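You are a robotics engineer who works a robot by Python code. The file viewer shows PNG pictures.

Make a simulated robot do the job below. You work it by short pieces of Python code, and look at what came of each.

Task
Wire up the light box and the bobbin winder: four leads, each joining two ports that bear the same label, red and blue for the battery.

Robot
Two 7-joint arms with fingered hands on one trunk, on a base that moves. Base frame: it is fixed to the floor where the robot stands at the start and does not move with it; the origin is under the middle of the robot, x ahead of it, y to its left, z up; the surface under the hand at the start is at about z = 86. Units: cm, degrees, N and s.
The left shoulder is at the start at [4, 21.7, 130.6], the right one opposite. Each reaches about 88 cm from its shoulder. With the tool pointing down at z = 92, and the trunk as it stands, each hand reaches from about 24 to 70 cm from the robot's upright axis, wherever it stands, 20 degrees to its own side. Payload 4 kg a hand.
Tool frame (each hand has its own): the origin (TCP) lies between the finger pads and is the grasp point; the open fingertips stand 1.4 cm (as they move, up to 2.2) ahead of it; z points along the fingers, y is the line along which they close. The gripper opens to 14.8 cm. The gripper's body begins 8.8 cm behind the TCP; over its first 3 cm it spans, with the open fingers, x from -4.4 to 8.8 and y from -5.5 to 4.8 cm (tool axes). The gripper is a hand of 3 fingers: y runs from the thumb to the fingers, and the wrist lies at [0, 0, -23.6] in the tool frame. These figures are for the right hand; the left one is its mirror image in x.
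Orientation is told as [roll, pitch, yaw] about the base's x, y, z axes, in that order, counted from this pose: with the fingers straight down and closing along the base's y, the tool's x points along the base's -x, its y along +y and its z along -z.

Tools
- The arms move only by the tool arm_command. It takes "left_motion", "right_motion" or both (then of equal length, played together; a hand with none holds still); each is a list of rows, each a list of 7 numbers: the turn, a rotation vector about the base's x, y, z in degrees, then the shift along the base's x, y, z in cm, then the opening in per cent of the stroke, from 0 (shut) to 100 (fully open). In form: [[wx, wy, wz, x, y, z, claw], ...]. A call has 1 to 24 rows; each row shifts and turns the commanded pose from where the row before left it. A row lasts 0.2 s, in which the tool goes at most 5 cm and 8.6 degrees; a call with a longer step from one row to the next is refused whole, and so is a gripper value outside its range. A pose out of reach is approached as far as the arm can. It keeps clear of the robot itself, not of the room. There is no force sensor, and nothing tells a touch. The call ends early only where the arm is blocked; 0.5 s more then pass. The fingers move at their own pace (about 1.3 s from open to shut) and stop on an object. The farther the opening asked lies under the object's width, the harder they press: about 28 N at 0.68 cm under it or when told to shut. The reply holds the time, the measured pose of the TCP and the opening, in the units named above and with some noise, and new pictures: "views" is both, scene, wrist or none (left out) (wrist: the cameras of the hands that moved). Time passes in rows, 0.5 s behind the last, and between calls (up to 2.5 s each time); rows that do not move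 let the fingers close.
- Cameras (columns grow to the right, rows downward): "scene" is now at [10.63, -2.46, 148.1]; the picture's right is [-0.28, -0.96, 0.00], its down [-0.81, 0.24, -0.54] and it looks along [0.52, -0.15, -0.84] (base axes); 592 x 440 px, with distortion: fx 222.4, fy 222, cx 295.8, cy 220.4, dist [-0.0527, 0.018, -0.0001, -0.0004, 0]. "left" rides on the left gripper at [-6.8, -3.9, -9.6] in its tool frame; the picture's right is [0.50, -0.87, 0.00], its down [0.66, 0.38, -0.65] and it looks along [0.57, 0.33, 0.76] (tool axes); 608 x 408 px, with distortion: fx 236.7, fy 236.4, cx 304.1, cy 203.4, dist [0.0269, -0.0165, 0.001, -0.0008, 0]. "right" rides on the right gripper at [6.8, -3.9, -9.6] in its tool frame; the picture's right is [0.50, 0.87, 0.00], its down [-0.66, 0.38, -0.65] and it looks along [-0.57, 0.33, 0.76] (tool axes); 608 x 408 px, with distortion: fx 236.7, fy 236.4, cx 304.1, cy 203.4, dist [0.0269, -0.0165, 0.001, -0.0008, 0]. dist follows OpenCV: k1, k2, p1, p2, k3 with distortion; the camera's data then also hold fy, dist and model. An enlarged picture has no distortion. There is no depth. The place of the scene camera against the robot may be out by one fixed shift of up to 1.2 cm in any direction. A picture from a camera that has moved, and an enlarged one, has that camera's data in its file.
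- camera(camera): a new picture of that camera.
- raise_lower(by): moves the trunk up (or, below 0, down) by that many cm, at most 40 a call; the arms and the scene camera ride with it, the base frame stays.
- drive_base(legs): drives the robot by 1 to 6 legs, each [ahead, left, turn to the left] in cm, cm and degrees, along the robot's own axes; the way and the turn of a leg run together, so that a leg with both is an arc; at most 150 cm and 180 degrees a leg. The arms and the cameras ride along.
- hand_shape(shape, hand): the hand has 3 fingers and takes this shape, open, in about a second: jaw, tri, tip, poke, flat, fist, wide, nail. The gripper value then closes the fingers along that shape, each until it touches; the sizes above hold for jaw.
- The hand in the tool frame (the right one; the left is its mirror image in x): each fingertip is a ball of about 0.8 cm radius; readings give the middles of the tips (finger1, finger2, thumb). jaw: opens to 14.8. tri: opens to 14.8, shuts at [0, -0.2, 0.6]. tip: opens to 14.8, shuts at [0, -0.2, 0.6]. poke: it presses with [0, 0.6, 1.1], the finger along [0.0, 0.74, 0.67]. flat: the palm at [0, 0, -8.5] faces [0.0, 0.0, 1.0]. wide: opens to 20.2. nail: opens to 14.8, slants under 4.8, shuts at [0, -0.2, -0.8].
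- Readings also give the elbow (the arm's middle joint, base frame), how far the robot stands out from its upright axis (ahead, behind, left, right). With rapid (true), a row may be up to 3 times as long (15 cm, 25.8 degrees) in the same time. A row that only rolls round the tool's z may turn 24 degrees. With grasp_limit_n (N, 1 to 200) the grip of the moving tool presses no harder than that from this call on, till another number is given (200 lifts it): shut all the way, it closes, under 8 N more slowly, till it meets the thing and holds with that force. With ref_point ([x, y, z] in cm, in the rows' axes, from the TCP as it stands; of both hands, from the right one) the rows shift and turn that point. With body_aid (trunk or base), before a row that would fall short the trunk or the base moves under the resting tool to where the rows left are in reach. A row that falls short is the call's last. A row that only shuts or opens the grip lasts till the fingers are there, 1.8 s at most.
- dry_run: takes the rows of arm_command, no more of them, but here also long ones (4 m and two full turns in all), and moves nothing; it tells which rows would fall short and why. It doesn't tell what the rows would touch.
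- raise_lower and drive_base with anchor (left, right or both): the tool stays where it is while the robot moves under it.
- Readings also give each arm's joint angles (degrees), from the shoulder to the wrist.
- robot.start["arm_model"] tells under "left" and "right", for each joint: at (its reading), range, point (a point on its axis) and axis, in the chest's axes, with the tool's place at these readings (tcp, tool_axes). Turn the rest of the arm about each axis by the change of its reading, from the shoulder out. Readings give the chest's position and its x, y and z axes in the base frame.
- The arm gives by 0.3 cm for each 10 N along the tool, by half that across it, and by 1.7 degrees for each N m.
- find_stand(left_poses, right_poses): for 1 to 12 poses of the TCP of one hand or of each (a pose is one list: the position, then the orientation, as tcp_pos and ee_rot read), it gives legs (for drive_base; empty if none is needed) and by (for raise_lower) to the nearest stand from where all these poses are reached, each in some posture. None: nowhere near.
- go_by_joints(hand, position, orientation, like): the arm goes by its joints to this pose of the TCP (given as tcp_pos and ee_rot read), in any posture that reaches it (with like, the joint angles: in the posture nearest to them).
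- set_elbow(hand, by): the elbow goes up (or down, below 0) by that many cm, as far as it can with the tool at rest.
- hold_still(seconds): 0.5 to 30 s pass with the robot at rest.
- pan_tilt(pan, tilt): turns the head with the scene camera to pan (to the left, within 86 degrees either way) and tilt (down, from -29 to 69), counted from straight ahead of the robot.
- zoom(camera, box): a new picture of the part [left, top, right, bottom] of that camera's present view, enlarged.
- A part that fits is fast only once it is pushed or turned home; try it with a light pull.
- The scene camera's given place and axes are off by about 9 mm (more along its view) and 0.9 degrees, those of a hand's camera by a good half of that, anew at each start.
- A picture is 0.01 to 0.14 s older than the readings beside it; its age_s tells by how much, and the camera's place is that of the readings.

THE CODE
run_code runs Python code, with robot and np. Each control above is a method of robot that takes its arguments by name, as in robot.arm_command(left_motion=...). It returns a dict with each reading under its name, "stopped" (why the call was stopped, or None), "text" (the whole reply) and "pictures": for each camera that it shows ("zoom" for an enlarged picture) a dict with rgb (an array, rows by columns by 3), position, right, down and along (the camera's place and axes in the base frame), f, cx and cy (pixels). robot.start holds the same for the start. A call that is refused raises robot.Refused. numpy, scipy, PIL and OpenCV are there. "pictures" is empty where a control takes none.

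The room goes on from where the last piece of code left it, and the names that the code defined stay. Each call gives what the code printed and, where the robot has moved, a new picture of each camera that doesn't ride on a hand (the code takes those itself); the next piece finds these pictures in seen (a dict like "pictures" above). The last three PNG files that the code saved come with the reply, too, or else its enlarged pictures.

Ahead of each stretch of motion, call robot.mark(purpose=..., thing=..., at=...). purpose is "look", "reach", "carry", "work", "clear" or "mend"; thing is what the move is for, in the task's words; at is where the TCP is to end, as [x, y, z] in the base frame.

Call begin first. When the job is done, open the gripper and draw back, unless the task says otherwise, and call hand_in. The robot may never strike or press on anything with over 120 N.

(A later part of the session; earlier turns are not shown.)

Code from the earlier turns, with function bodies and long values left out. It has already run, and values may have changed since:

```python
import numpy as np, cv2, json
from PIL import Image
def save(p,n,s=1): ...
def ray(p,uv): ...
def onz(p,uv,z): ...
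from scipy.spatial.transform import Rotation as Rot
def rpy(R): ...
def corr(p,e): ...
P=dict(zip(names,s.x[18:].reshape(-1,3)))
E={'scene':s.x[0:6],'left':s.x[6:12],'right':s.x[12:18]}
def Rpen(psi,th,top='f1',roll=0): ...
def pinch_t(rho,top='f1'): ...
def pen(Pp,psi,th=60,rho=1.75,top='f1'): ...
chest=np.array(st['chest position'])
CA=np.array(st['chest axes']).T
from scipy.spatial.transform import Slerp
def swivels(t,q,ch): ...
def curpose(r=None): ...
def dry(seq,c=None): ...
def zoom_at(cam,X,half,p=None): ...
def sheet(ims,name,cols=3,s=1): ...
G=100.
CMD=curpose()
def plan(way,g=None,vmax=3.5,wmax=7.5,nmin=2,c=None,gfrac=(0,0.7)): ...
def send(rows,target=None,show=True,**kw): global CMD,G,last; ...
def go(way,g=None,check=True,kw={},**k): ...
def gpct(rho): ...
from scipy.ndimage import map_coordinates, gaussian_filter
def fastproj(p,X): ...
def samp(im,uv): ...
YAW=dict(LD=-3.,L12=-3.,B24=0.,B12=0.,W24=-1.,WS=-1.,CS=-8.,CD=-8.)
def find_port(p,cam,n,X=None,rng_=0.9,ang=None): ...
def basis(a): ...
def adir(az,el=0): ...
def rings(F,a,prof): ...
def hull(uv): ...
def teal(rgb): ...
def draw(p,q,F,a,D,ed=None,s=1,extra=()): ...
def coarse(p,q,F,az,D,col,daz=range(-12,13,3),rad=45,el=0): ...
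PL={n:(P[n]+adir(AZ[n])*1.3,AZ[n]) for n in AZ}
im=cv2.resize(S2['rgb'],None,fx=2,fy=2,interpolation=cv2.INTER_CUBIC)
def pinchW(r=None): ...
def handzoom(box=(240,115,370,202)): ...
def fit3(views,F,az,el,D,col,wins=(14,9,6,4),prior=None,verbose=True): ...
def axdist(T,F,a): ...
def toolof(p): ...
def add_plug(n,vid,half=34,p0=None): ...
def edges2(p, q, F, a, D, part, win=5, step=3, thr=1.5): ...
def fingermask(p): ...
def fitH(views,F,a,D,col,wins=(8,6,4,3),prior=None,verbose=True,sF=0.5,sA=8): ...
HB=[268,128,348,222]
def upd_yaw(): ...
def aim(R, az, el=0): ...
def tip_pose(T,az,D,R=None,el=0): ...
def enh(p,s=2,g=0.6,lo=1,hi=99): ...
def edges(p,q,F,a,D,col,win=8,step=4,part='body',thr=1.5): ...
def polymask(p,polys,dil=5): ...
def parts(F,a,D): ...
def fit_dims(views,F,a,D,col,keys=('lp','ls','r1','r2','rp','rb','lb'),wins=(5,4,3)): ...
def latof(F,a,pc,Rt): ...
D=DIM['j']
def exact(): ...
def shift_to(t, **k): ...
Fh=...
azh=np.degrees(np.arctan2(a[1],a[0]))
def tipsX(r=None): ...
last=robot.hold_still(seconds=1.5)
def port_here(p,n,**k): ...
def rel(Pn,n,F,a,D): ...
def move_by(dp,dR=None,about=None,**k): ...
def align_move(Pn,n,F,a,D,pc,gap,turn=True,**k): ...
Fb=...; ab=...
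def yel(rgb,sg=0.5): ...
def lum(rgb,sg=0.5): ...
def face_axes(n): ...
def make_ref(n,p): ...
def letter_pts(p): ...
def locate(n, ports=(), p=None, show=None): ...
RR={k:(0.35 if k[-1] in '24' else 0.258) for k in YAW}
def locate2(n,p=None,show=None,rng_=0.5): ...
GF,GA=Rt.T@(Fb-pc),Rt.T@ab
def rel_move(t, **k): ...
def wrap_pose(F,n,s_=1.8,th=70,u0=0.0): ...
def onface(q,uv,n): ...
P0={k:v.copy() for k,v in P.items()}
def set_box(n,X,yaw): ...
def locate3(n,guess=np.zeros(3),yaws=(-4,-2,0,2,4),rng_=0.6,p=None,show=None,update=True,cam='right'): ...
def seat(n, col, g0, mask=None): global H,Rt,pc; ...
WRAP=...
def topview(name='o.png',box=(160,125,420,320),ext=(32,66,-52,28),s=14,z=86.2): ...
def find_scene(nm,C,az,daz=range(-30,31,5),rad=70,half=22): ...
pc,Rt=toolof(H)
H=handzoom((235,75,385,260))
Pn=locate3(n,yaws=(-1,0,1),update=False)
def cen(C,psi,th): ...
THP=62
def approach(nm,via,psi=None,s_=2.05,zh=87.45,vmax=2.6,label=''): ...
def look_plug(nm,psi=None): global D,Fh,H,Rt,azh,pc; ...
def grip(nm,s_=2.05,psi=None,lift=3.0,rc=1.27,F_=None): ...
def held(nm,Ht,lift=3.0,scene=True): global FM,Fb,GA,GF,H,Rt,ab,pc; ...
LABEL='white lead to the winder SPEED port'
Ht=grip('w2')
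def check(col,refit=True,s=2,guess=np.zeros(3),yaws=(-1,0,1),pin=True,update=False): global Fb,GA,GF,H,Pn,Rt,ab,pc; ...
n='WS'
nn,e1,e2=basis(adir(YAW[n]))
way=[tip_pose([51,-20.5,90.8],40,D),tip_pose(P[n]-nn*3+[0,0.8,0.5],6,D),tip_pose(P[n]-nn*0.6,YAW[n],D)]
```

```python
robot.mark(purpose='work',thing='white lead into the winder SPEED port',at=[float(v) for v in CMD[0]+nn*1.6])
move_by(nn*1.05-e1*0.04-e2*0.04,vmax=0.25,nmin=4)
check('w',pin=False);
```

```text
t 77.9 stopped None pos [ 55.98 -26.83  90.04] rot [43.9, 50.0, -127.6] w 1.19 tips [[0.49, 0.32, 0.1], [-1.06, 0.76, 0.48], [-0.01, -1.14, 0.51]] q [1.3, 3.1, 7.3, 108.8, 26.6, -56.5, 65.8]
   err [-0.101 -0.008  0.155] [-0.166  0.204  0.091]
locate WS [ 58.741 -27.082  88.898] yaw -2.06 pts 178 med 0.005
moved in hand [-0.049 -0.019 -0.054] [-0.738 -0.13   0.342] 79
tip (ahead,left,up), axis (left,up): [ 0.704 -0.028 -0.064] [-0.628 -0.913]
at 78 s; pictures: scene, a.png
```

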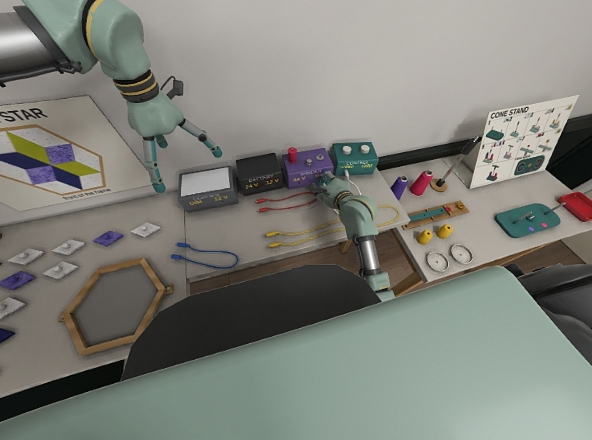

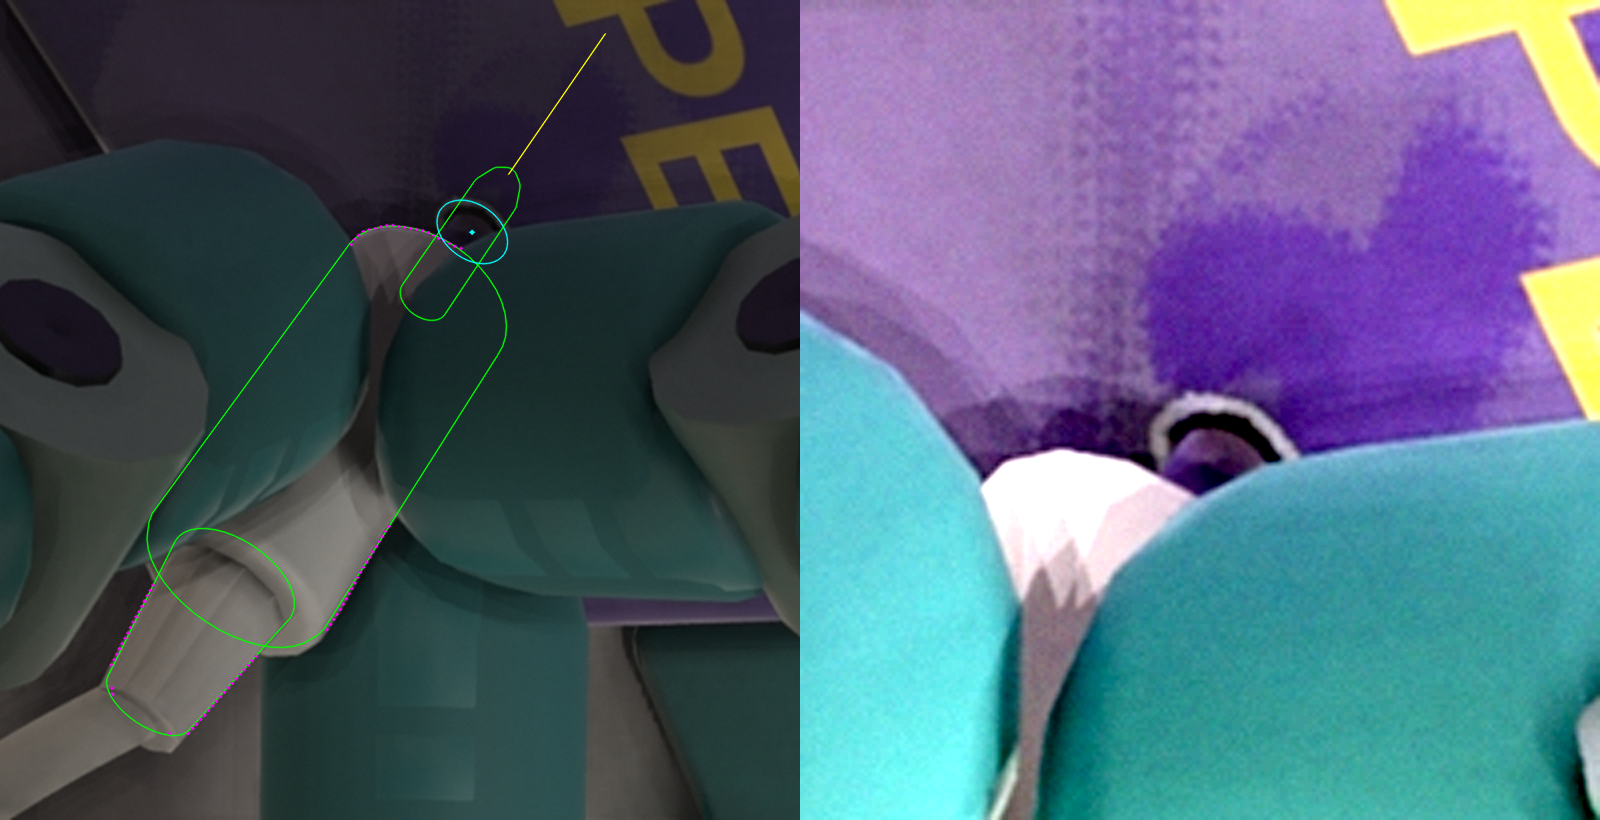

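```python
def reseat(gap,s_=1.85):
    global Pn,H,pc,Rt
    nn=adir(YAW[n]); t=wrap_pose(Pn-nn*gap,n,s_=s_); tg=(CMD[0]+t[0]-pc,t[1]@Rt.T@CMD[1])
    rows,ps=plan([tg],g=gpct(1.95),vmax=0.4,wmax=4,gfrac=(-1,0)); rows=[[0,0,0,0,0,0,gpct(1.95)]]+rows
    tx=robot.dry_run(right_motion=rows)['text']
    if 'every row' not in tx: print(tx); return
    send(rows,tg)
    Pn=locate3(n,yaws=(-1,0,1)); F,a,im=seat(n,COL,gap,None if COL!='w' or n[0]!='C' else WRAP)
    c=pc+Rt@[0,0,.6]; print('centre of the tips (along,left,up)',axdist(c[None],F,a)[0,:3]); Image.fromarray(im).save('a.png'); return F,a
COL='w'; Fs,as_=reseat(0.72)
```

```text
t 80.1 stopped None pos [ 55.85 -26.83  89.08] rot [53.6, 54.5, -122.6] w 2.22 tips [[1.64, 0.89, 0.66], [-1.6, 0.96, 0.62], [-0.05, -1.86, 0.58]] q [-1.8, 1.1, 7.3, 104.9, 20.4, -39.0, 60.7]
   err [ 0.01  -0.075  0.124] [-0.169  0.375  0.327]
locate WS [ 58.921 -26.981  88.966] yaw -1.27 pts 132 med 0.004
gap 0.786 off [0.05 0.07] axis [-1.2  2.1] edges 123
centre of the tips (along,left,up) [-1.765 -0.075 -0.07 ]
at 80 s; pictures: scene, a.png
```

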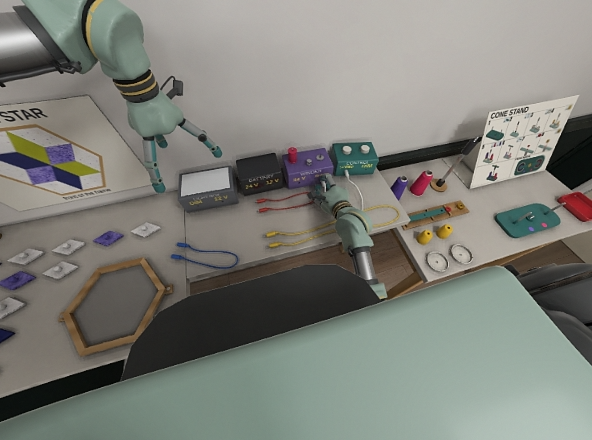

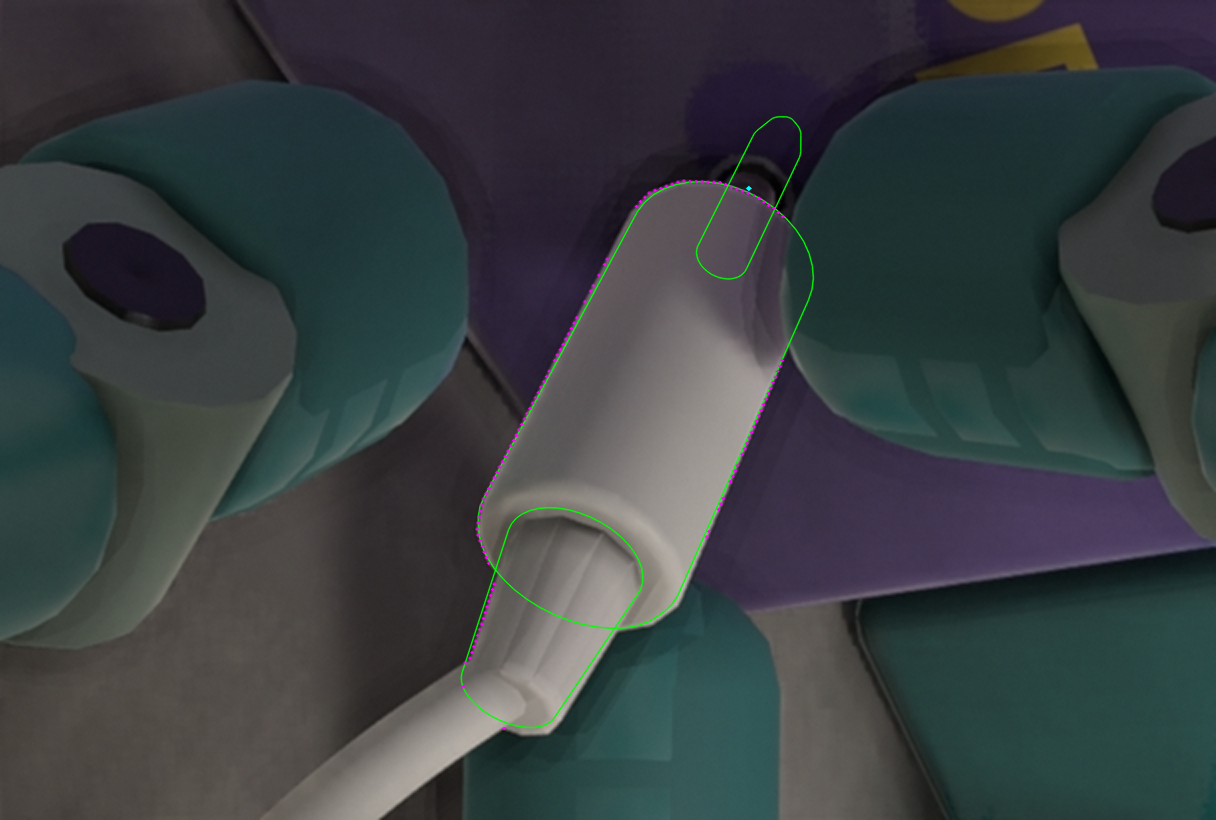

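```python
def push(d,guess=None,turn=0.0):
    global Pn,Fs,as_,im
    nn=adir(YAW[n]); e0=curpose()[0]-CMD[0]
    dR=Rot.from_rotvec([0,0,np.radians(turn)]).as_matrix() if turn else None
    move_by(nn*d,dR,about=(Pn-pc) if turn else None,vmax=0.3,nmin=2)
    Pn=locate3(n,guess=nn*(d*0.5 if guess is None else guess),yaws=(-3,-1.5,0,1.5,3),rng_=0.7); Fs,as_,im=seat(n,COL,0.5,WRAP)
    print('lag',round(float((CMD[0]-curpose()[0])@nn),2),'hand yaw',round(np.degrees(np.arctan2(Rt[1,2],Rt[0,2])),1),'box moved',np.round(P[n]-P0[n],2)); Image.fromarray(im[:,200:1000]).save('a.png')
send([[0,0,0,0,0,0,0.]],CMD,grasp_limit_n=15)
push(1.2)
```

```text
t 81.6 stopped None pos [ 55.9  -26.83  89.12] rot [53.8, 54.3, -122.5] w 1.05 tips [[1.1, 0.66, 0.49], [-1.05, 0.6, 0.57], [-0.04, -1.12, 0.48]] q [-1.8, 1.0, 7.3, 104.8, 20.2, -38.8, 60.7]
   err [ 0.06  -0.075  0.164] [-0.4    0.385  0.263]
t 83.3 stopped None pos [ 56.64 -26.92  89.16] rot [53.8, 54.3, -122.5] w 1.05 tips [[0.98, 0.64, 0.48], [-1.08, 0.63, 0.48], [-0.04, -1.12, 0.48]] q [-0.4, 1.1, 7.3, 103.3, 20.2, -38.9, 60.6]
   err [-0.4   -0.138  0.204] [-0.4    0.385  0.263]
locate WS [ 58.855 -26.961  88.856] yaw -1.3 pts 121 med 0.004
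gap 0.018 off [0.02 0.08] axis [0.3 2.3] edges 105
lag 0.4 hand yaw -1.8 box moved [ 0.1  -0.03  0.  ]
at 83 s; pictures: scene, a.png
```

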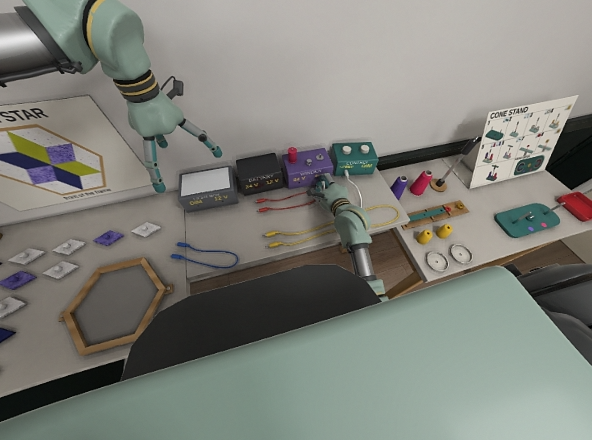

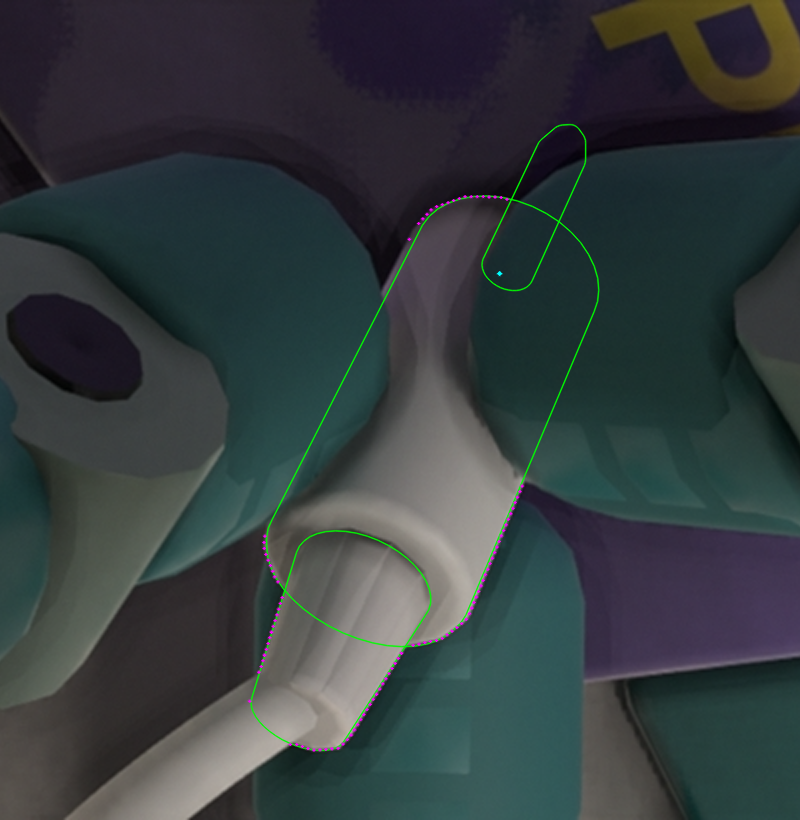

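```python
def pull(d):
    global Pn,Fs,as_,im
    nn=adir(YAW[n]); robot.mark(purpose='work',thing='light pull on the plug',at=[float(v) for v in CMD[0]-nn*d])
    move_by(-nn*d,vmax=0.25,nmin=3)
    Pn=locate3(n,yaws=(-1,0,1)); Fs,as_,im=seat(n,COL,0.1,WRAP); print('lag',round(float((CMD[0]-curpose()[0])@nn),2)); Image.fromarray(im[:,200:1000]).save('a.png')
pull(0.65)
def P6(t): return [float(v) for v in list(t[0])+list(rpy(t[1]))]
LDp=[pen(P['LD']-adir(YAW['LD'])*4.5+[0,0,.3],YAW['LD'],62),wrap_pose(P['LD']-adir(YAW['LD'])*0.7,'LD'),wrap_pose(P['LD']+adir(YAW['LD'])*1.5,'LD')]
print(robot.find_stand(right_poses=[P6(t) for t in LDp+[pen([43.3,-5.7,86.8],90,62)]])['text'])
CA0=CA.copy()
for hd,dz in ((0,0),(12,0),(20,0),(15,-10)):
    Rz=Rot.from_rotvec([0,0,np.radians(hd)]).as_matrix(); print('heading',hd,dz)
    for nm,t,q0 in (('LD',LDp[0],[10,5,-20,95,10,-60,100]),('LDw',LDp[1],[10,5,-20,95,10,-60,100]),('CDw',wrap_pose(P['CD'],'CD'),[10,5,-20,95,10,-60,100]),('y2',pen([39.3,-5.7,86.8],90,62),[40,30,-55,90,120,-65,10])):
        o=swivels((Rz.T@t[0],Rz.T@t[1]),q0,chest+[0,0,dz])
        if not o: print('  ',nm,'none'); continue
        o.sort(key=lambda a:a[0][2]); print('  ',nm,np.round(o[0][0]),np.round(o[0][1]),'...',np.round(o[-1][0]),np.round(o[-1][1]))
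```

```text
t 84.7 stopped None pos [ 56.54 -26.87  89.04] rot [53.8, 54.4, -122.6] w 1.01 tips [[1.02, 0.57, 0.46], [-0.92, 0.63, 0.58], [-0.03, -1.12, 0.47]] q [-0.8, 1.0, 7.4, 103.9, 20.2, -38.8, 60.6]
   err [ 0.15  -0.103  0.084] [-0.316  0.332  0.163]
locate WS [ 58.86  -26.989  88.899] yaw -1.57 pts 124 med 0.003
gap 0.078 off [0.08 0.09] axis [-0.7  0.4] edges 97
lag -0.15
legs: []
by: -20.0
heading 0 0
   LD [ 35. -15. -75.  70.  -2. -96. 170.] [ 24. -10. 102.] ... [ 20. -22. -52.  70. -29. -79. 148.] [ 17.  -6. 100.]
   LDw [ 31. -17. -72.  61. -21. -85. 172.] [ 23.  -9. 102.] ... [ 20. -22. -52.  61. -44. -70. 157.] [ 17.  -6. 100.]
   CDw [ 14.  55. -46.  94. -21. -45. 171.] [ 12. -50. 109.] ... [  78.    2.  147.   94.   33. -100.  -54.] [ 39. -24. 120.]
   y2 [  60.   45. -108.   97.  164.  -26.  -45.] [ 28. -46. 116.] ... [  11.  -12.   24.   97.  124. -164.   44.] [ 14. -15.  96.]
heading 12 0
   LD [  31.   -5.  -66.   80.   -2. -105.  172.] [ 24. -16. 100.] ... [ 13. -21. -34.  80. -38. -75. 139.] [14. -7. 98.]
   LDw [ 28.  -7. -63.  72. -20. -93. 172.] [ 22. -15.  99.] ... [ 12. -21. -32.  72. -55. -64. 147.] [14. -7. 98.]
   CDw [-15.  56. -16. 100. -25. -44. 172.] [  1. -52. 110.] ... [  73.   12.  146.  100.   41. -111.  -42.] [ 37. -31. 118.]
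   y2 [ 48.  60. -98. 105. 164. -20. -51.] [ 19. -52. 116.] ... [   6.   -8.   34.  105.  130. -164.   47.] [ 10. -18.  95.]
heading 20 0
   LD [  27.    0.  -59.   87.   -3. -109.  172.] [ 22. -19.  99.] ... [  9. -20. -25.  87. -42. -73. 134.] [12. -8. 98.]
   LDw [ 24.  -2. -56.  79. -21. -96. 171.] [ 21. -18.  98.] ... [  9. -20. -22.  79. -58. -62. 143.] [12. -8. 97.]
   CDw [-33.  51.   4. 102. -28. -42. 172.] [ -6. -50. 110.] ... [  67.   18.  144.  102.   48. -117.  -32.] [ 35. -34. 115.]
   y2 [ 24.  67. -73. 109. 152. -21. -43.] [ 12. -54. 115.] ... [   2.   -6.   42.  109.  135. -164.   49.] [  8. -20.  94.]
heading 15 -10
   LD [  36.   -4.  -61.   97.   12. -125.  171.] [ 26. -17.  92.] ... [ 17. -21. -35.  97. -25. -94. 132.] [16. -7. 89.]
   LDw [  35.   -2.  -65.   92.    0. -116.  172.] [ 26. -18.  91.] ... [ 14. -20. -33.  92. -40. -79. 133.] [15. -7. 88.]
   CDw [-35.  68.   4. 117.  -8. -55. 172.] [ -1. -56. 108.] ... [  94.   24.  147.  117.   29. -118.  -52.] [ 37. -38. 120.]
   y2 [ 47.  71. -85. 122. 131. -21. -10.] [ 15. -55. 111.] ... [   6.    1.   29.  122.  147. -164.   74.] [ 10. -24.  84.]
at 85 s; pictures: scene, a.png
```

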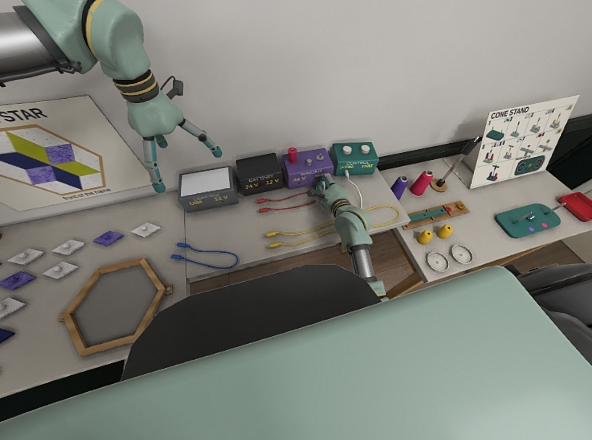

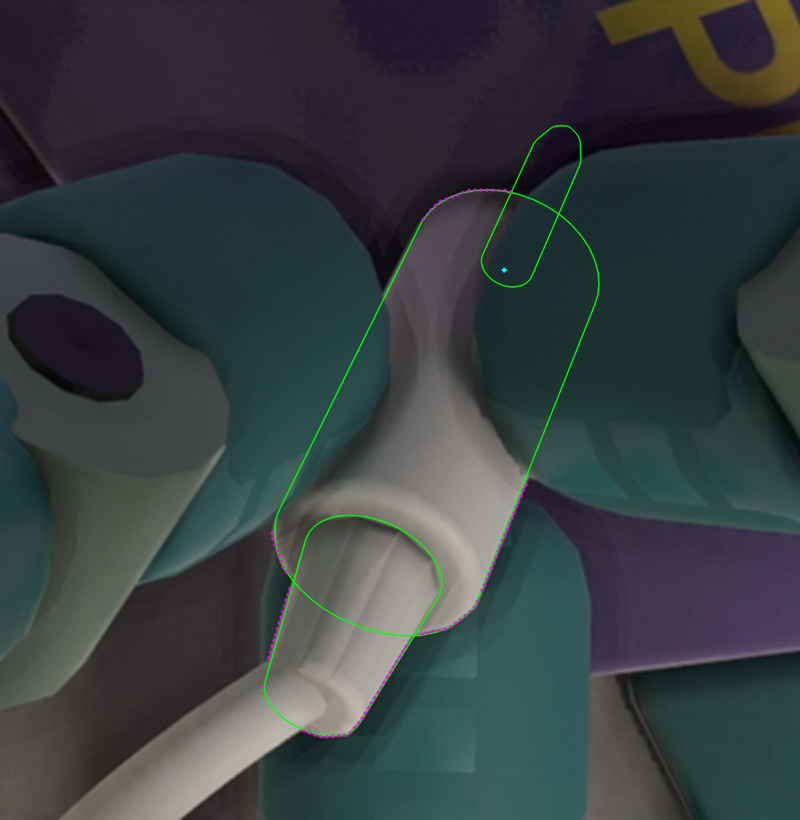

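```python
def release(more,g=None,vmax=2.0,label='plug in its port',**k):
    nn=adir(YAW[n]); c=CMD[0]+CMD[1]@[0,0,.6]
    way=[cen(c-nn*1.5+[0,0,1.2],YAW[n],66),cen(c-nn*4+[0,0,4.5],YAW[n]+3,60)]+list(more)
    robot.mark(purpose='clear',thing=label,at=[float(v) for v in way[-1][0]])
    global G
    G=gpct(2.2); rows,ps=plan(way,g=g or G,vmax=vmax,wmax=7,**k); rows=[[0,0,0,0,0,0,gpct(2.2)]]+rows
    if len(rows)<=24:
        tx=robot.dry_run(right_motion=rows)['text']
        if 'every row' not in tx: print('NOT MOVED',tx); return
    return send(rows,way[-1])
release([cen([41.5,-24,96],45,58)],label='white plug in the winder')
topview('o.png'); save(zoom_at('scene',(P['WS']+P['CS'])/2,20),'b.png',1.5)
pre=(np.array(last['robot x, y, heading']),CMD)
robot.mark(purpose='reach',thing='yellow lead, far plug',at=[47,-10,96.5])
last=robot.drive_base(legs=[[0,0,18]]); print(last['text'])
```

```text
t 89.7 stopped None pos [ 40.98 -24.34  96.32] rot [38.5, 47.2, -87.4] w 2.86 tips [[1.91, 1.06, 0.45], [-1.9, 1.16, 0.68], [0.03, -2.16, 0.62]] q [-13.0, 35.2, 9.8, 126.0, 89.3, -72.0, 46.6]
   err [-0.16   0.02   0.002] [-0.064  0.11   0.269]
time_s: 90.9
left_tcp_pos: [46.87, 27.31, 112.78]
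left_ee_rot: [-0.2, 0.0, 18.2]
left_grip_width: 14.77
left_shape: jaw
left_fingertips: [[-7.05, 4.13, 0.52], [7.14, 4.15, 0.66], [0.02, -8.16, 0.59]]
left_joint angles: [100.6, 26.0, -95.7, 90.2, -115.1, 107.9, -60.8]
left_elbow: [24.88, 44.82, 136.11]
right_tcp_pos: [46.53, -10.36, 96.47]
right_ee_rot: [38.5, 47.1, -69.2]
right_grip_width: 2.86
right_shape: jaw
right_fingertips: [[1.91, 1.06, 0.45], [-1.9, 1.16, 0.68], [0.03, -2.16, 0.62]]
right_joint angles: [-13.1, 35.3, 9.8, 126.0, 89.4, -71.9, 46.5]
right_elbow: [13.88, -41.0, 101.2]
trunk travel left (down, up): [-47.5, 3.0]
robot x, y, heading: [0.16, 0.27, 18.1]
stands out: [62.5, 27.6, 41.8, 50.5]
chest position: [0.48, 0.08, 130.41]
chest axes: [[0.9502, 0.3117, -0.0035], [-0.3117, 0.9502, -0.0004], [0.0032, 0.0014, 1.0]]
head pan, tilt: [-16.3, 57.2]
at 91 s; pictures: scene, o.png, b.png
```

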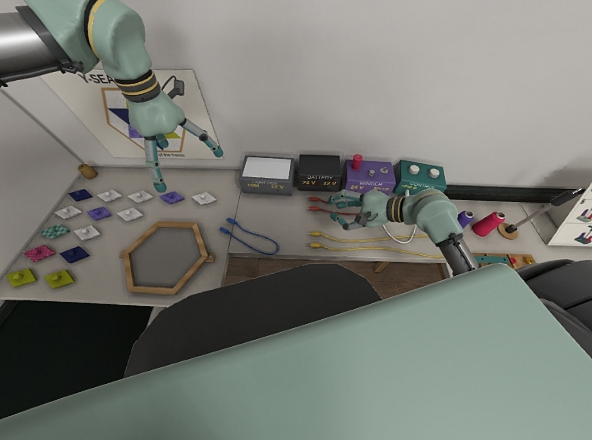

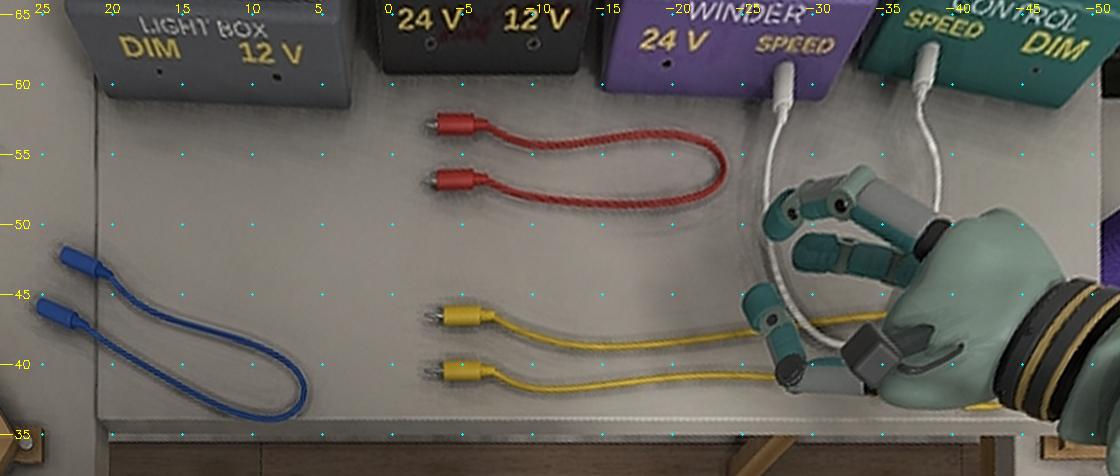

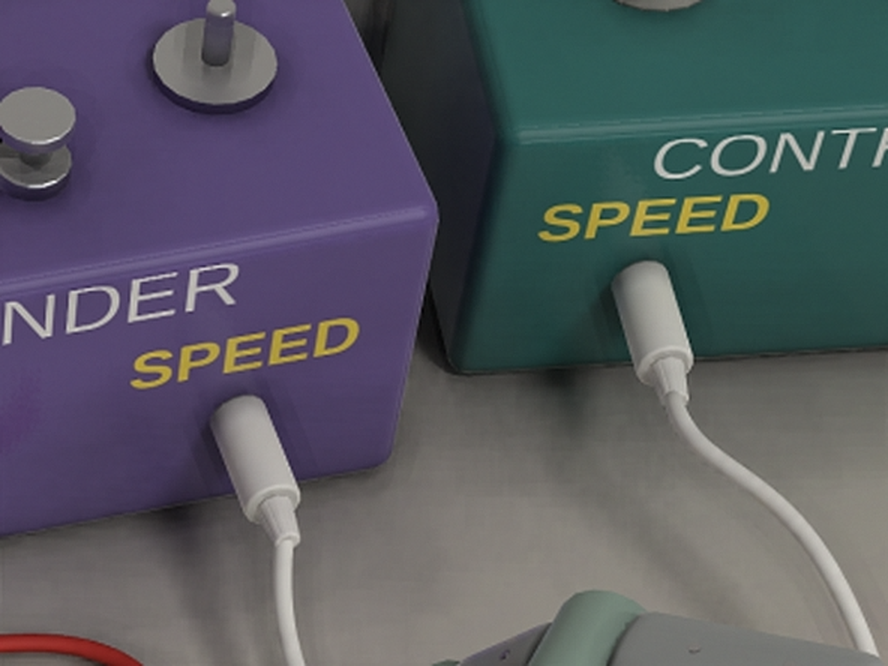

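```python
e=exact(); m=curpose(); CMD=((e[0]+m[0])/2+[0.08,0.03,-0.08],Slerp([0,1],Rot.from_matrix([e[1],m[1]]))(0.5).as_matrix()); print(e[0],m[0])
old={k:PL[k] for k in('y1','y2','b1','b2','r2')}
ims=[find_scene(k,old[k][0]-adir(old[k][1])*1.3,old[k][1],daz=range(-3,4,3),rad=30) for k in ('y1','y2','b1','b2','r2')]; print(old)
p=zoom_at('scene',(P['LD']+P['L12'])/2+[0,0,1],20)
for k in ('LD','L12'):
    uv,r_,q_=find_port(p,'scene',k,rng_=0.5); print(k,onz(corr(p,E['scene']),uv,88.95),P[k])
F,az=PL['y1']
print(dry([pen([43.3,-5.7,86.8],90,62),pen([43.3,-5.7,90],90,62),pen([47,6,92],45,62)]+LDp,CMD))
print(dry([pen([39.3,-5.7,86.8],90,62),pen([42,-20,96],45,62),pen(P['CD']-[4,0,0],-10,62),wrap_pose(P['CD'],'CD')],CMD))
Image.fromarray(ims[0]).save('a.png')
```

```text
[ 46.603 -10.47   96.496] [ 46.53 -10.36  96.47]
y1 [43.366 -3.762 86.55 ] 90.0 53 0.49
y2 [39.445 -3.794 86.55 ] 90.4 54 0.53
b1 [47.541 23.171 86.55 ] 65.5 50 0.13
b2 [43.879 24.86  86.55 ] 67.2 51 0.39
r2 [52.953 -3.238 86.55 ] 91.4 48 0.18
{'y1': (array([43.269, -3.696, 86.55 ]), np.float64(90.00024259000038)), 'y2': (array([39.356, -3.69 , 86.548]), np.float64(90.32051453522912)), 'b1': (array([47.563, 23.179, 86.551]), np.float64(65.0373258762779)), 'b2': (array([43.921, 24.838, 86.597]), np.float64(64.29350519387245)), 'r2': (array([52.866, -3.21 , 86.566]), np.float64(91.78917234761556))}
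LD [58.593 15.723 88.95 ] [58.552 15.684 88.938]
L12 [58.233  7.717 88.95 ] [58.181  7.682 88.949]
right hand would fall short: row 4 (row 4: the arm would meet the robot's body; short by 1.9 cm and 7.0 degrees; another posture of the arm reaches the last pose; with body_aid the robot looks for a place from which the rows are in reach)
right fingertips at the last pose, as now bent (base frame): [[58.8, 15.6, 91.0], [57.7, 13.8, 87.9], [57.9, 17.6, 87.9]]
every row is in reach
right fingertips at the last pose, as now bent (base frame): [[57.6, -43.9, 91.0], [56.2, -45.6, 87.9], [56.9, -41.9, 87.9]]
at 91 s; pictures: scene, a.png
```

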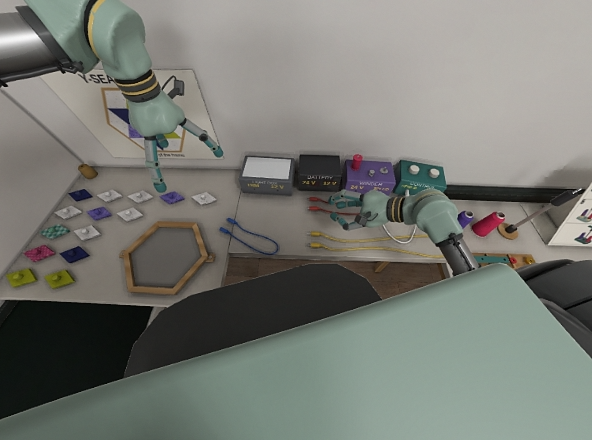

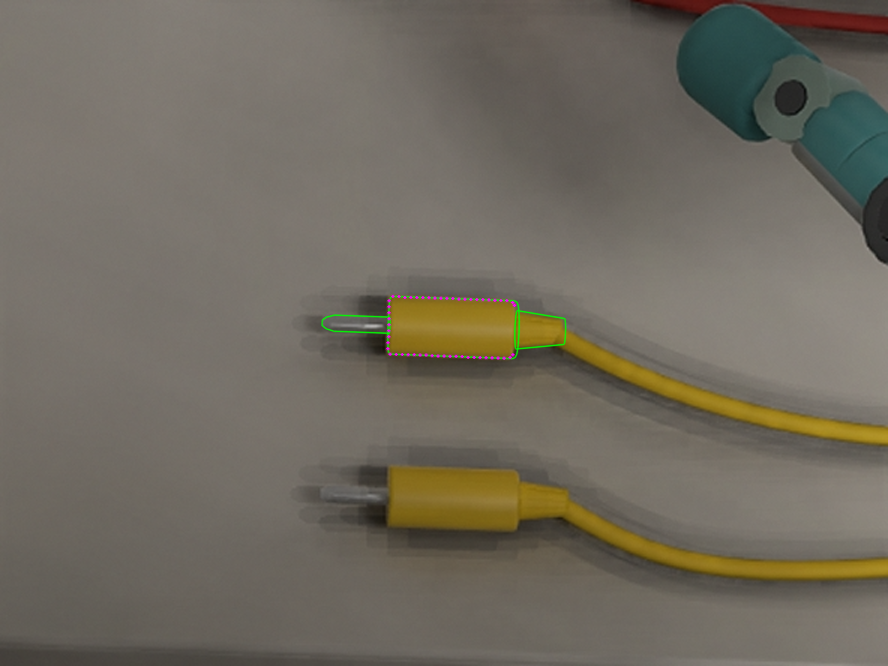

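```python
def penr(Pp,psi,th,roll,rho=1.4):
    R=Rpen(psi,th,roll=roll); return np.array(Pp,float)-R@pinch_t(rho),R
pk=[pen([43.3,-5.7,86.8],90,62),pen([43.3,-5.7,90],90,62)]
for roll in (0,-12,12,-20,20):
    for mid in ([50,8,91.5],):
        seq=pk+[penr(mid,40,62,roll/2),penr(P['LD']-adir(-2.5)*4.2+[0,0,.3],-2.5,62,roll),penr(P['LD']-adir(-2.5)*2.6+[0,0,.3],-2.5,62,roll),penr(P['LD']-adir(-2.5)*2.8-[0,0,.6],-2.5,70,roll)]
        print(roll,dry(seq,CMD).split('\n')[0][:170])
```

```text
0 every row is in reach
-12 right hand would fall short: row 4 (row 4: the arm would meet the robot's body; short by 1.1 cm and 5.0 degrees; another posture of the arm reaches the last pose; with bo
12 right hand would fall short: row 4 (row 4: the arm would meet the robot's body; short by 1.6 cm and 8.0 degrees; another posture of the arm reaches the last pose; with bo
-20 right hand would fall short: row 4 (row 4: the arm would meet the robot's body; short by 1.4 cm and 6.0 degrees; another posture of the arm reaches the last pose; with bo
20 every row is in reach
at 91 s; pictures: scene
```

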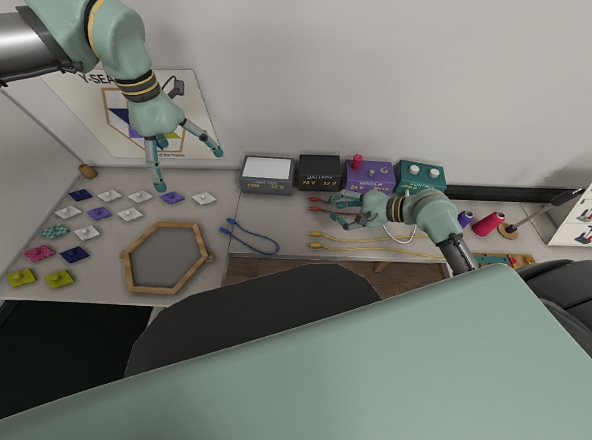

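```python
approach('y1',[],label='yellow lead, far plug',vmax=1.8)
look_plug('y1')
```

```text
t 93.1 stopped None pos [43.34 -5.97 88.63] rot [43.2, 49.9, -39.1] w 2.86 tips [[1.91, 1.06, 0.45], [-1.9, 1.16, 0.68], [0.03, -2.16, 0.62]] q [-4.4, 34.0, -3.0, 103.3, 113.8, -80.4, 11.4]
   err [-0.026 -0.145 -0.073] [-0.005  0.034  0.047]
hand view [43.236 -3.696 86.55 ] 90.6 71 0.77 scene [43.366 -3.762 86.55 ] 90.0
[[-0.851 -0.053  3.882  3.882]
 [-2.429 -1.937  0.969  2.166]
 [-2.379  1.874  0.971  2.11 ]]
at 93 s; pictures: scene, a.png
```

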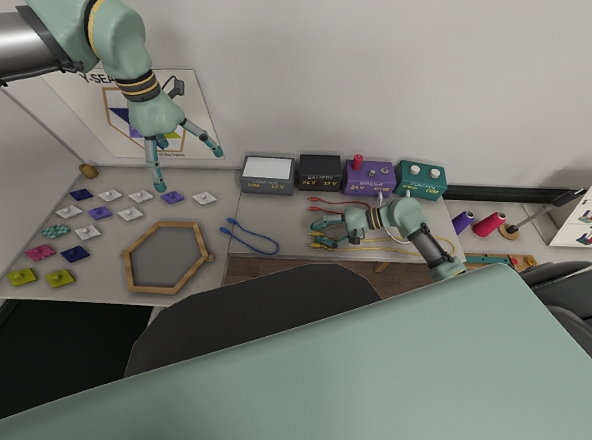

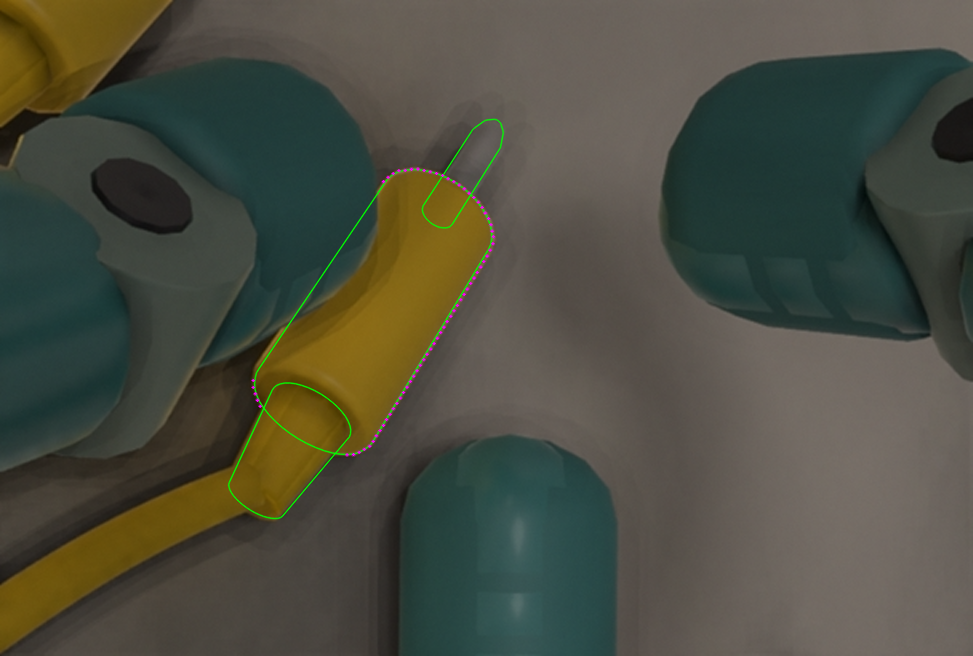

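```python
LABEL='yellow lead to the light box DIM port'; COL='y'
Ht=grip('y1'); held('y1',Ht)
n='LD'; nn,e1,e2=basis(adir(YAW[n]))
way=[tip_pose([51,8,91],50,D),tip_pose(P[n]-nn*2.2+[0,-0.3,0.4],14,D),tip_pose(P[n]-nn*0.55,YAW[n],D)]
rows,ps=plan(way,vmax=2.2,wmax=6.5); print(len(rows),robot.dry_run(right_motion=rows)['text'])
```

```text
t 96.3 stopped None pos [43.33 -5.63 87.61] rot [43.1, 50.0, -38.8] w 1.29 tips [[0.63, 0.35, 0.39], [-0.98, 0.81, 0.52], [-0.04, -1.25, 0.46]] q [-3.9, 33.3, -3.7, 101.2, 114.0, -80.8, 9.5]
   err [-0.037  0.073 -0.068] [ 0.007  0.153 -0.209]
t 98.1 stopped None pos [43.17 -5.74 90.97] rot [43.1, 50.0, -38.7] w 1.29 tips [[0.8, 0.43, 0.36], [-1.13, 0.78, 0.5], [0.03, -1.44, 0.47]] q [-3.9, 35.9, -3.1, 106.8, 114.3, -80.6, 15.4]
   err [-0.197 -0.037 -0.008] [ 0.007  0.153 -0.109]
fit [43.232 -3.696 89.76  91.115 -0.049] [{'body': (65, 0.39), 'pin': (34, 0.93), 'rel': (45, 0.72)}] sd [0.01  0.015 0.014 0.186 0.22 ]
lat -0.03251916468667484 GF [ 0.062 -0.037  2.495] GA [0.415 0.222 0.882]
[[-1.473 -0.016  1.775  1.775]
 [-2.072 -1.274  0.387  1.331]
 [-2.112  1.23   0.31   1.268]]
17 every row is in reach
right fingertips at the last pose, as now bent (base frame): [[55.0, 15.8, 90.7], [54.4, 14.5, 89.3], [54.5, 17.0, 89.2]]
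at 98 s; pictures: scene, a.png
```

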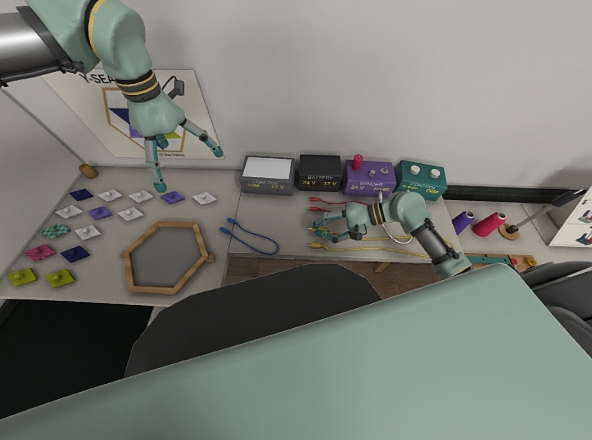

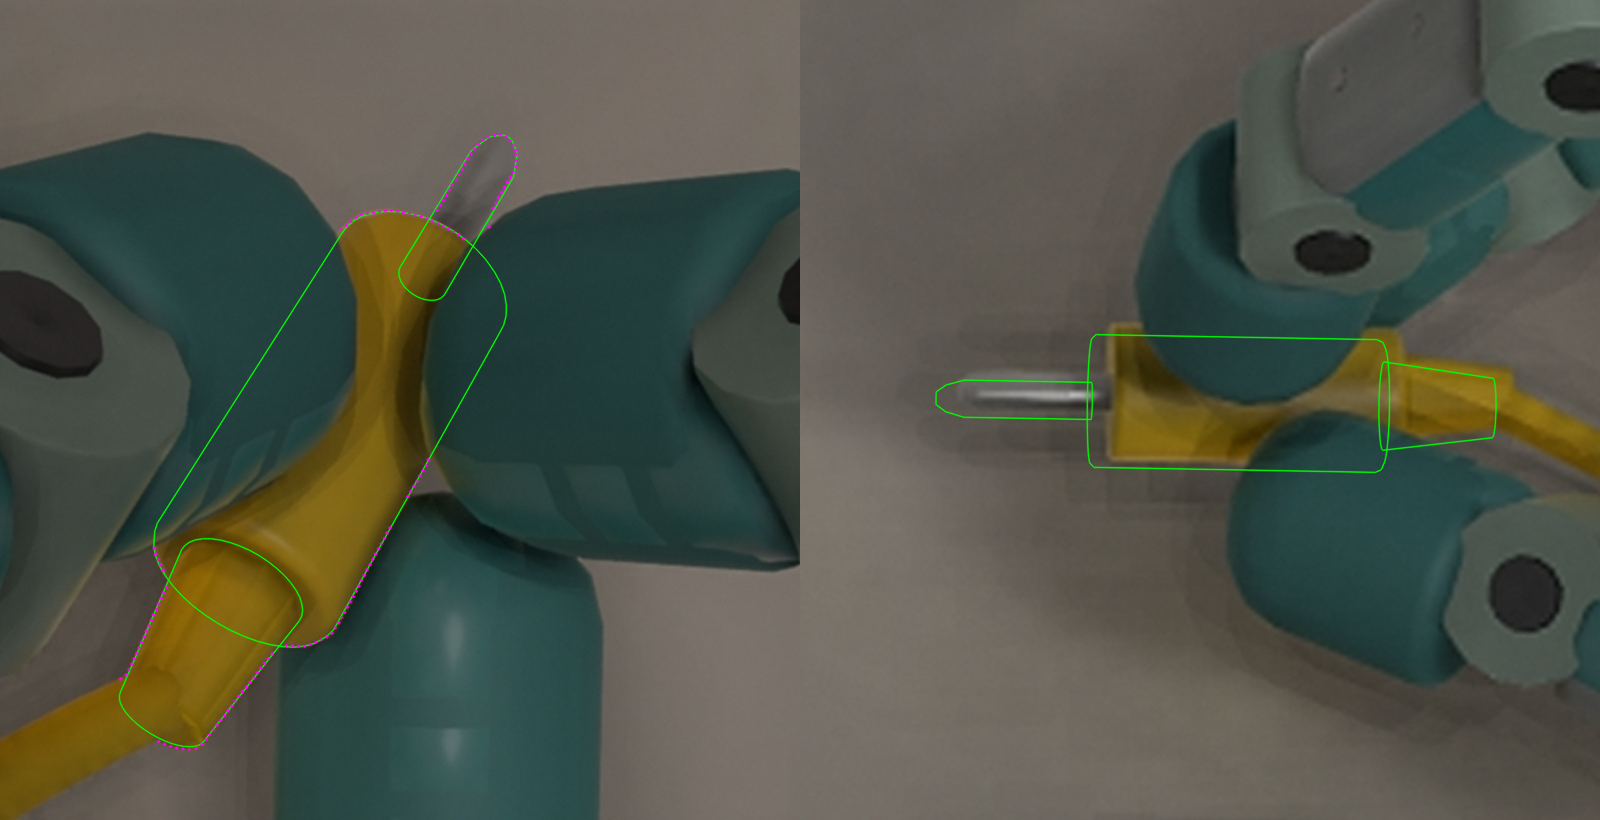

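```python
robot.mark(purpose='carry',thing=LABEL,at=[float(v) for v in way[-1][0]])
go(way,vmax=2.2,wmax=6.5)
def letter_pts(p):
    rgb=p['rgb'].astype(int); Y=yel(p['rgb'],0.7); L=lum(p['rgb'],0.7); core=Y>max(22,np.percentile(Y,99.5)*0.5)
    core&=(rgb[...,1]>rgb[...,0]*0.6)
    cs,_=cv2.findContours(core.astype(np.uint8),cv2.RETR_LIST,cv2.CHAIN_APPROX_NONE); x=np.concatenate([c[:,0] for c in cs if len(c)>12]).astype(float)[::2]
    gy,gx=np.gradient(gaussian_filter(L,0.7)); g=np.c_[samp(gx,x),samp(gy,x)]; g/=np.linalg.norm(g,axis=1)[:,None]+1e-9
    ts=np.arange(-3,3.01,.25); pr=samp(L,x[:,None]+g[:,None]*ts[None,:,None]); gr=np.gradient(pr,axis=1); w=np.clip(gr-gr.max(1,keepdims=True)*.5,0,None)
    return x+g*((w@ts)/(w.sum(1)+1e-9))[:,None]
check('y');
print(last['right_elbow'])
```

```text
t 104.8 stopped None pos [54.43 15.72 90.14] rot [43.1, 49.7, -132.6] w 1.23 tips [[0.8, 0.43, 0.36], [-1.05, 0.68, 0.52], [0.01, -1.35, 0.46]] q [53.8, 3.9, -97.9, 85.6, 131.0, 126.6, -55.4]
   err [ 0.043 -0.126  0.059] [-0.072  0.118  0.12 ]
locate LD [58.593 15.383 88.9  ] yaw -2.6 pts 273 med 0.006
moved in hand [ 0.077 -0.007  0.054] [ 3.852  0.791 -2.212] 154
tip (ahead,left,up), axis (left,up): [-0.62   0.029  0.131] [1.188 4.117]
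[38.24, -9.74, 108.27]
at 105 s; pictures: scene, a.png
```

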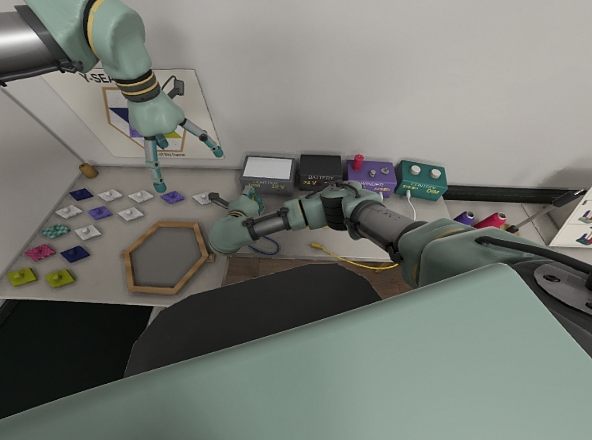

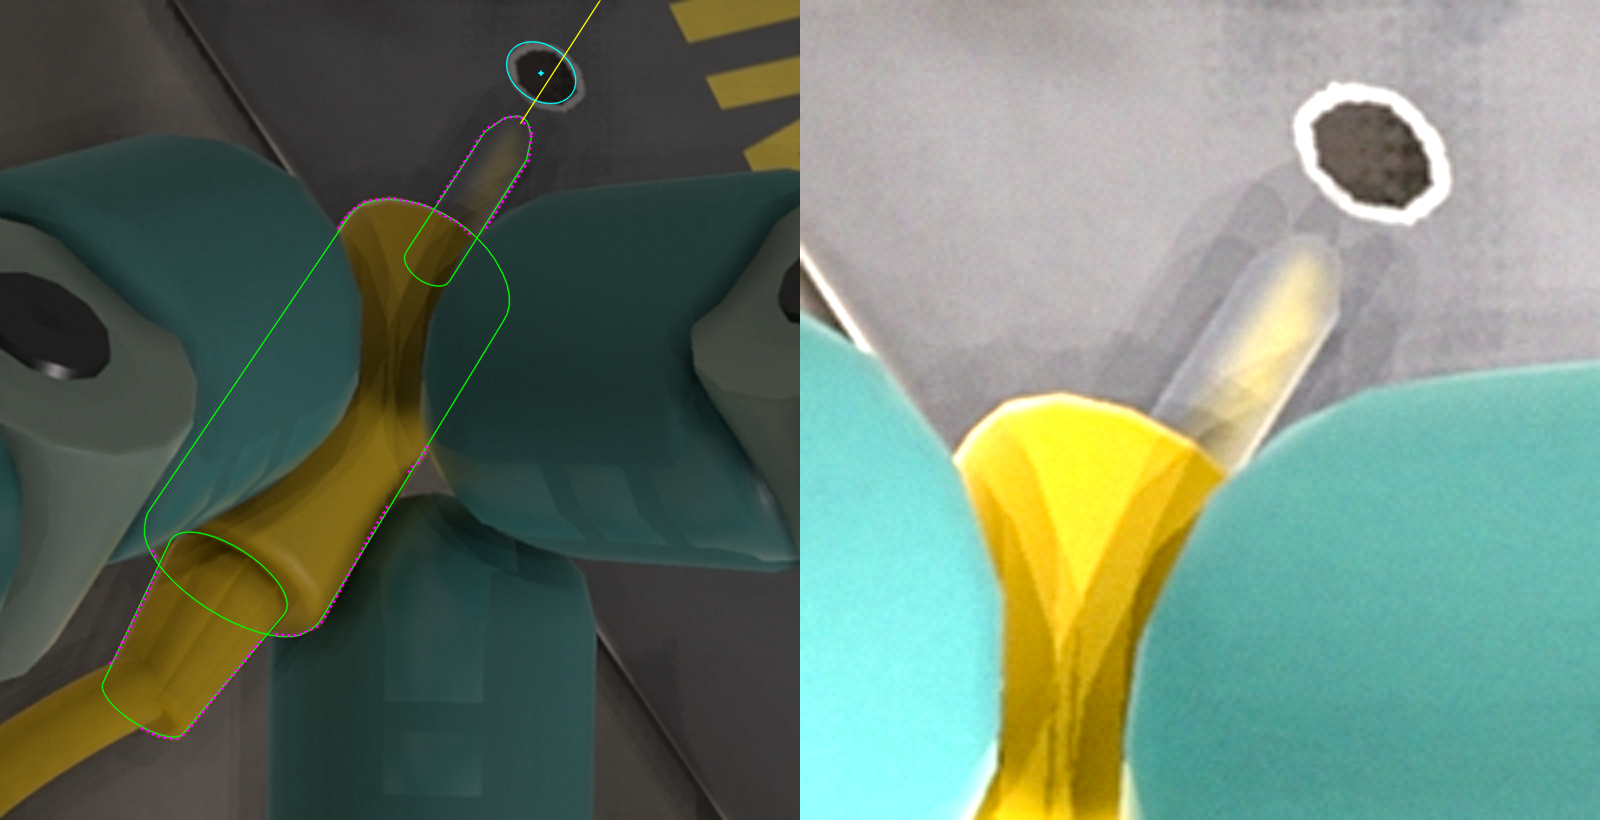

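```python
topview('o.png',box=(200,130,470,330),ext=(28,66,-52,28))
save(robot.zoom(camera='scene',box=[295,215,415,290])['pictures']['zoom'],'b.png',1.6)
uv,r_,q_=find_port(H,'right',n,X=Pn,rng_=0.1); o,d=ray(corr(H,E['right']),uv); Pn2=o+d*((Pn-o)@d); print(Pn2-Pn,r_,q_,rel(Pn2,n,Fb,ab,D))
```

```text
[-0.007 -0.04   0.024] 0.2583306952521074 4.769490008974466 (array([-0.615,  0.07 ,  0.107]), array([1.188, 4.117]))
at 105 s; pictures: o.png, b.png
```

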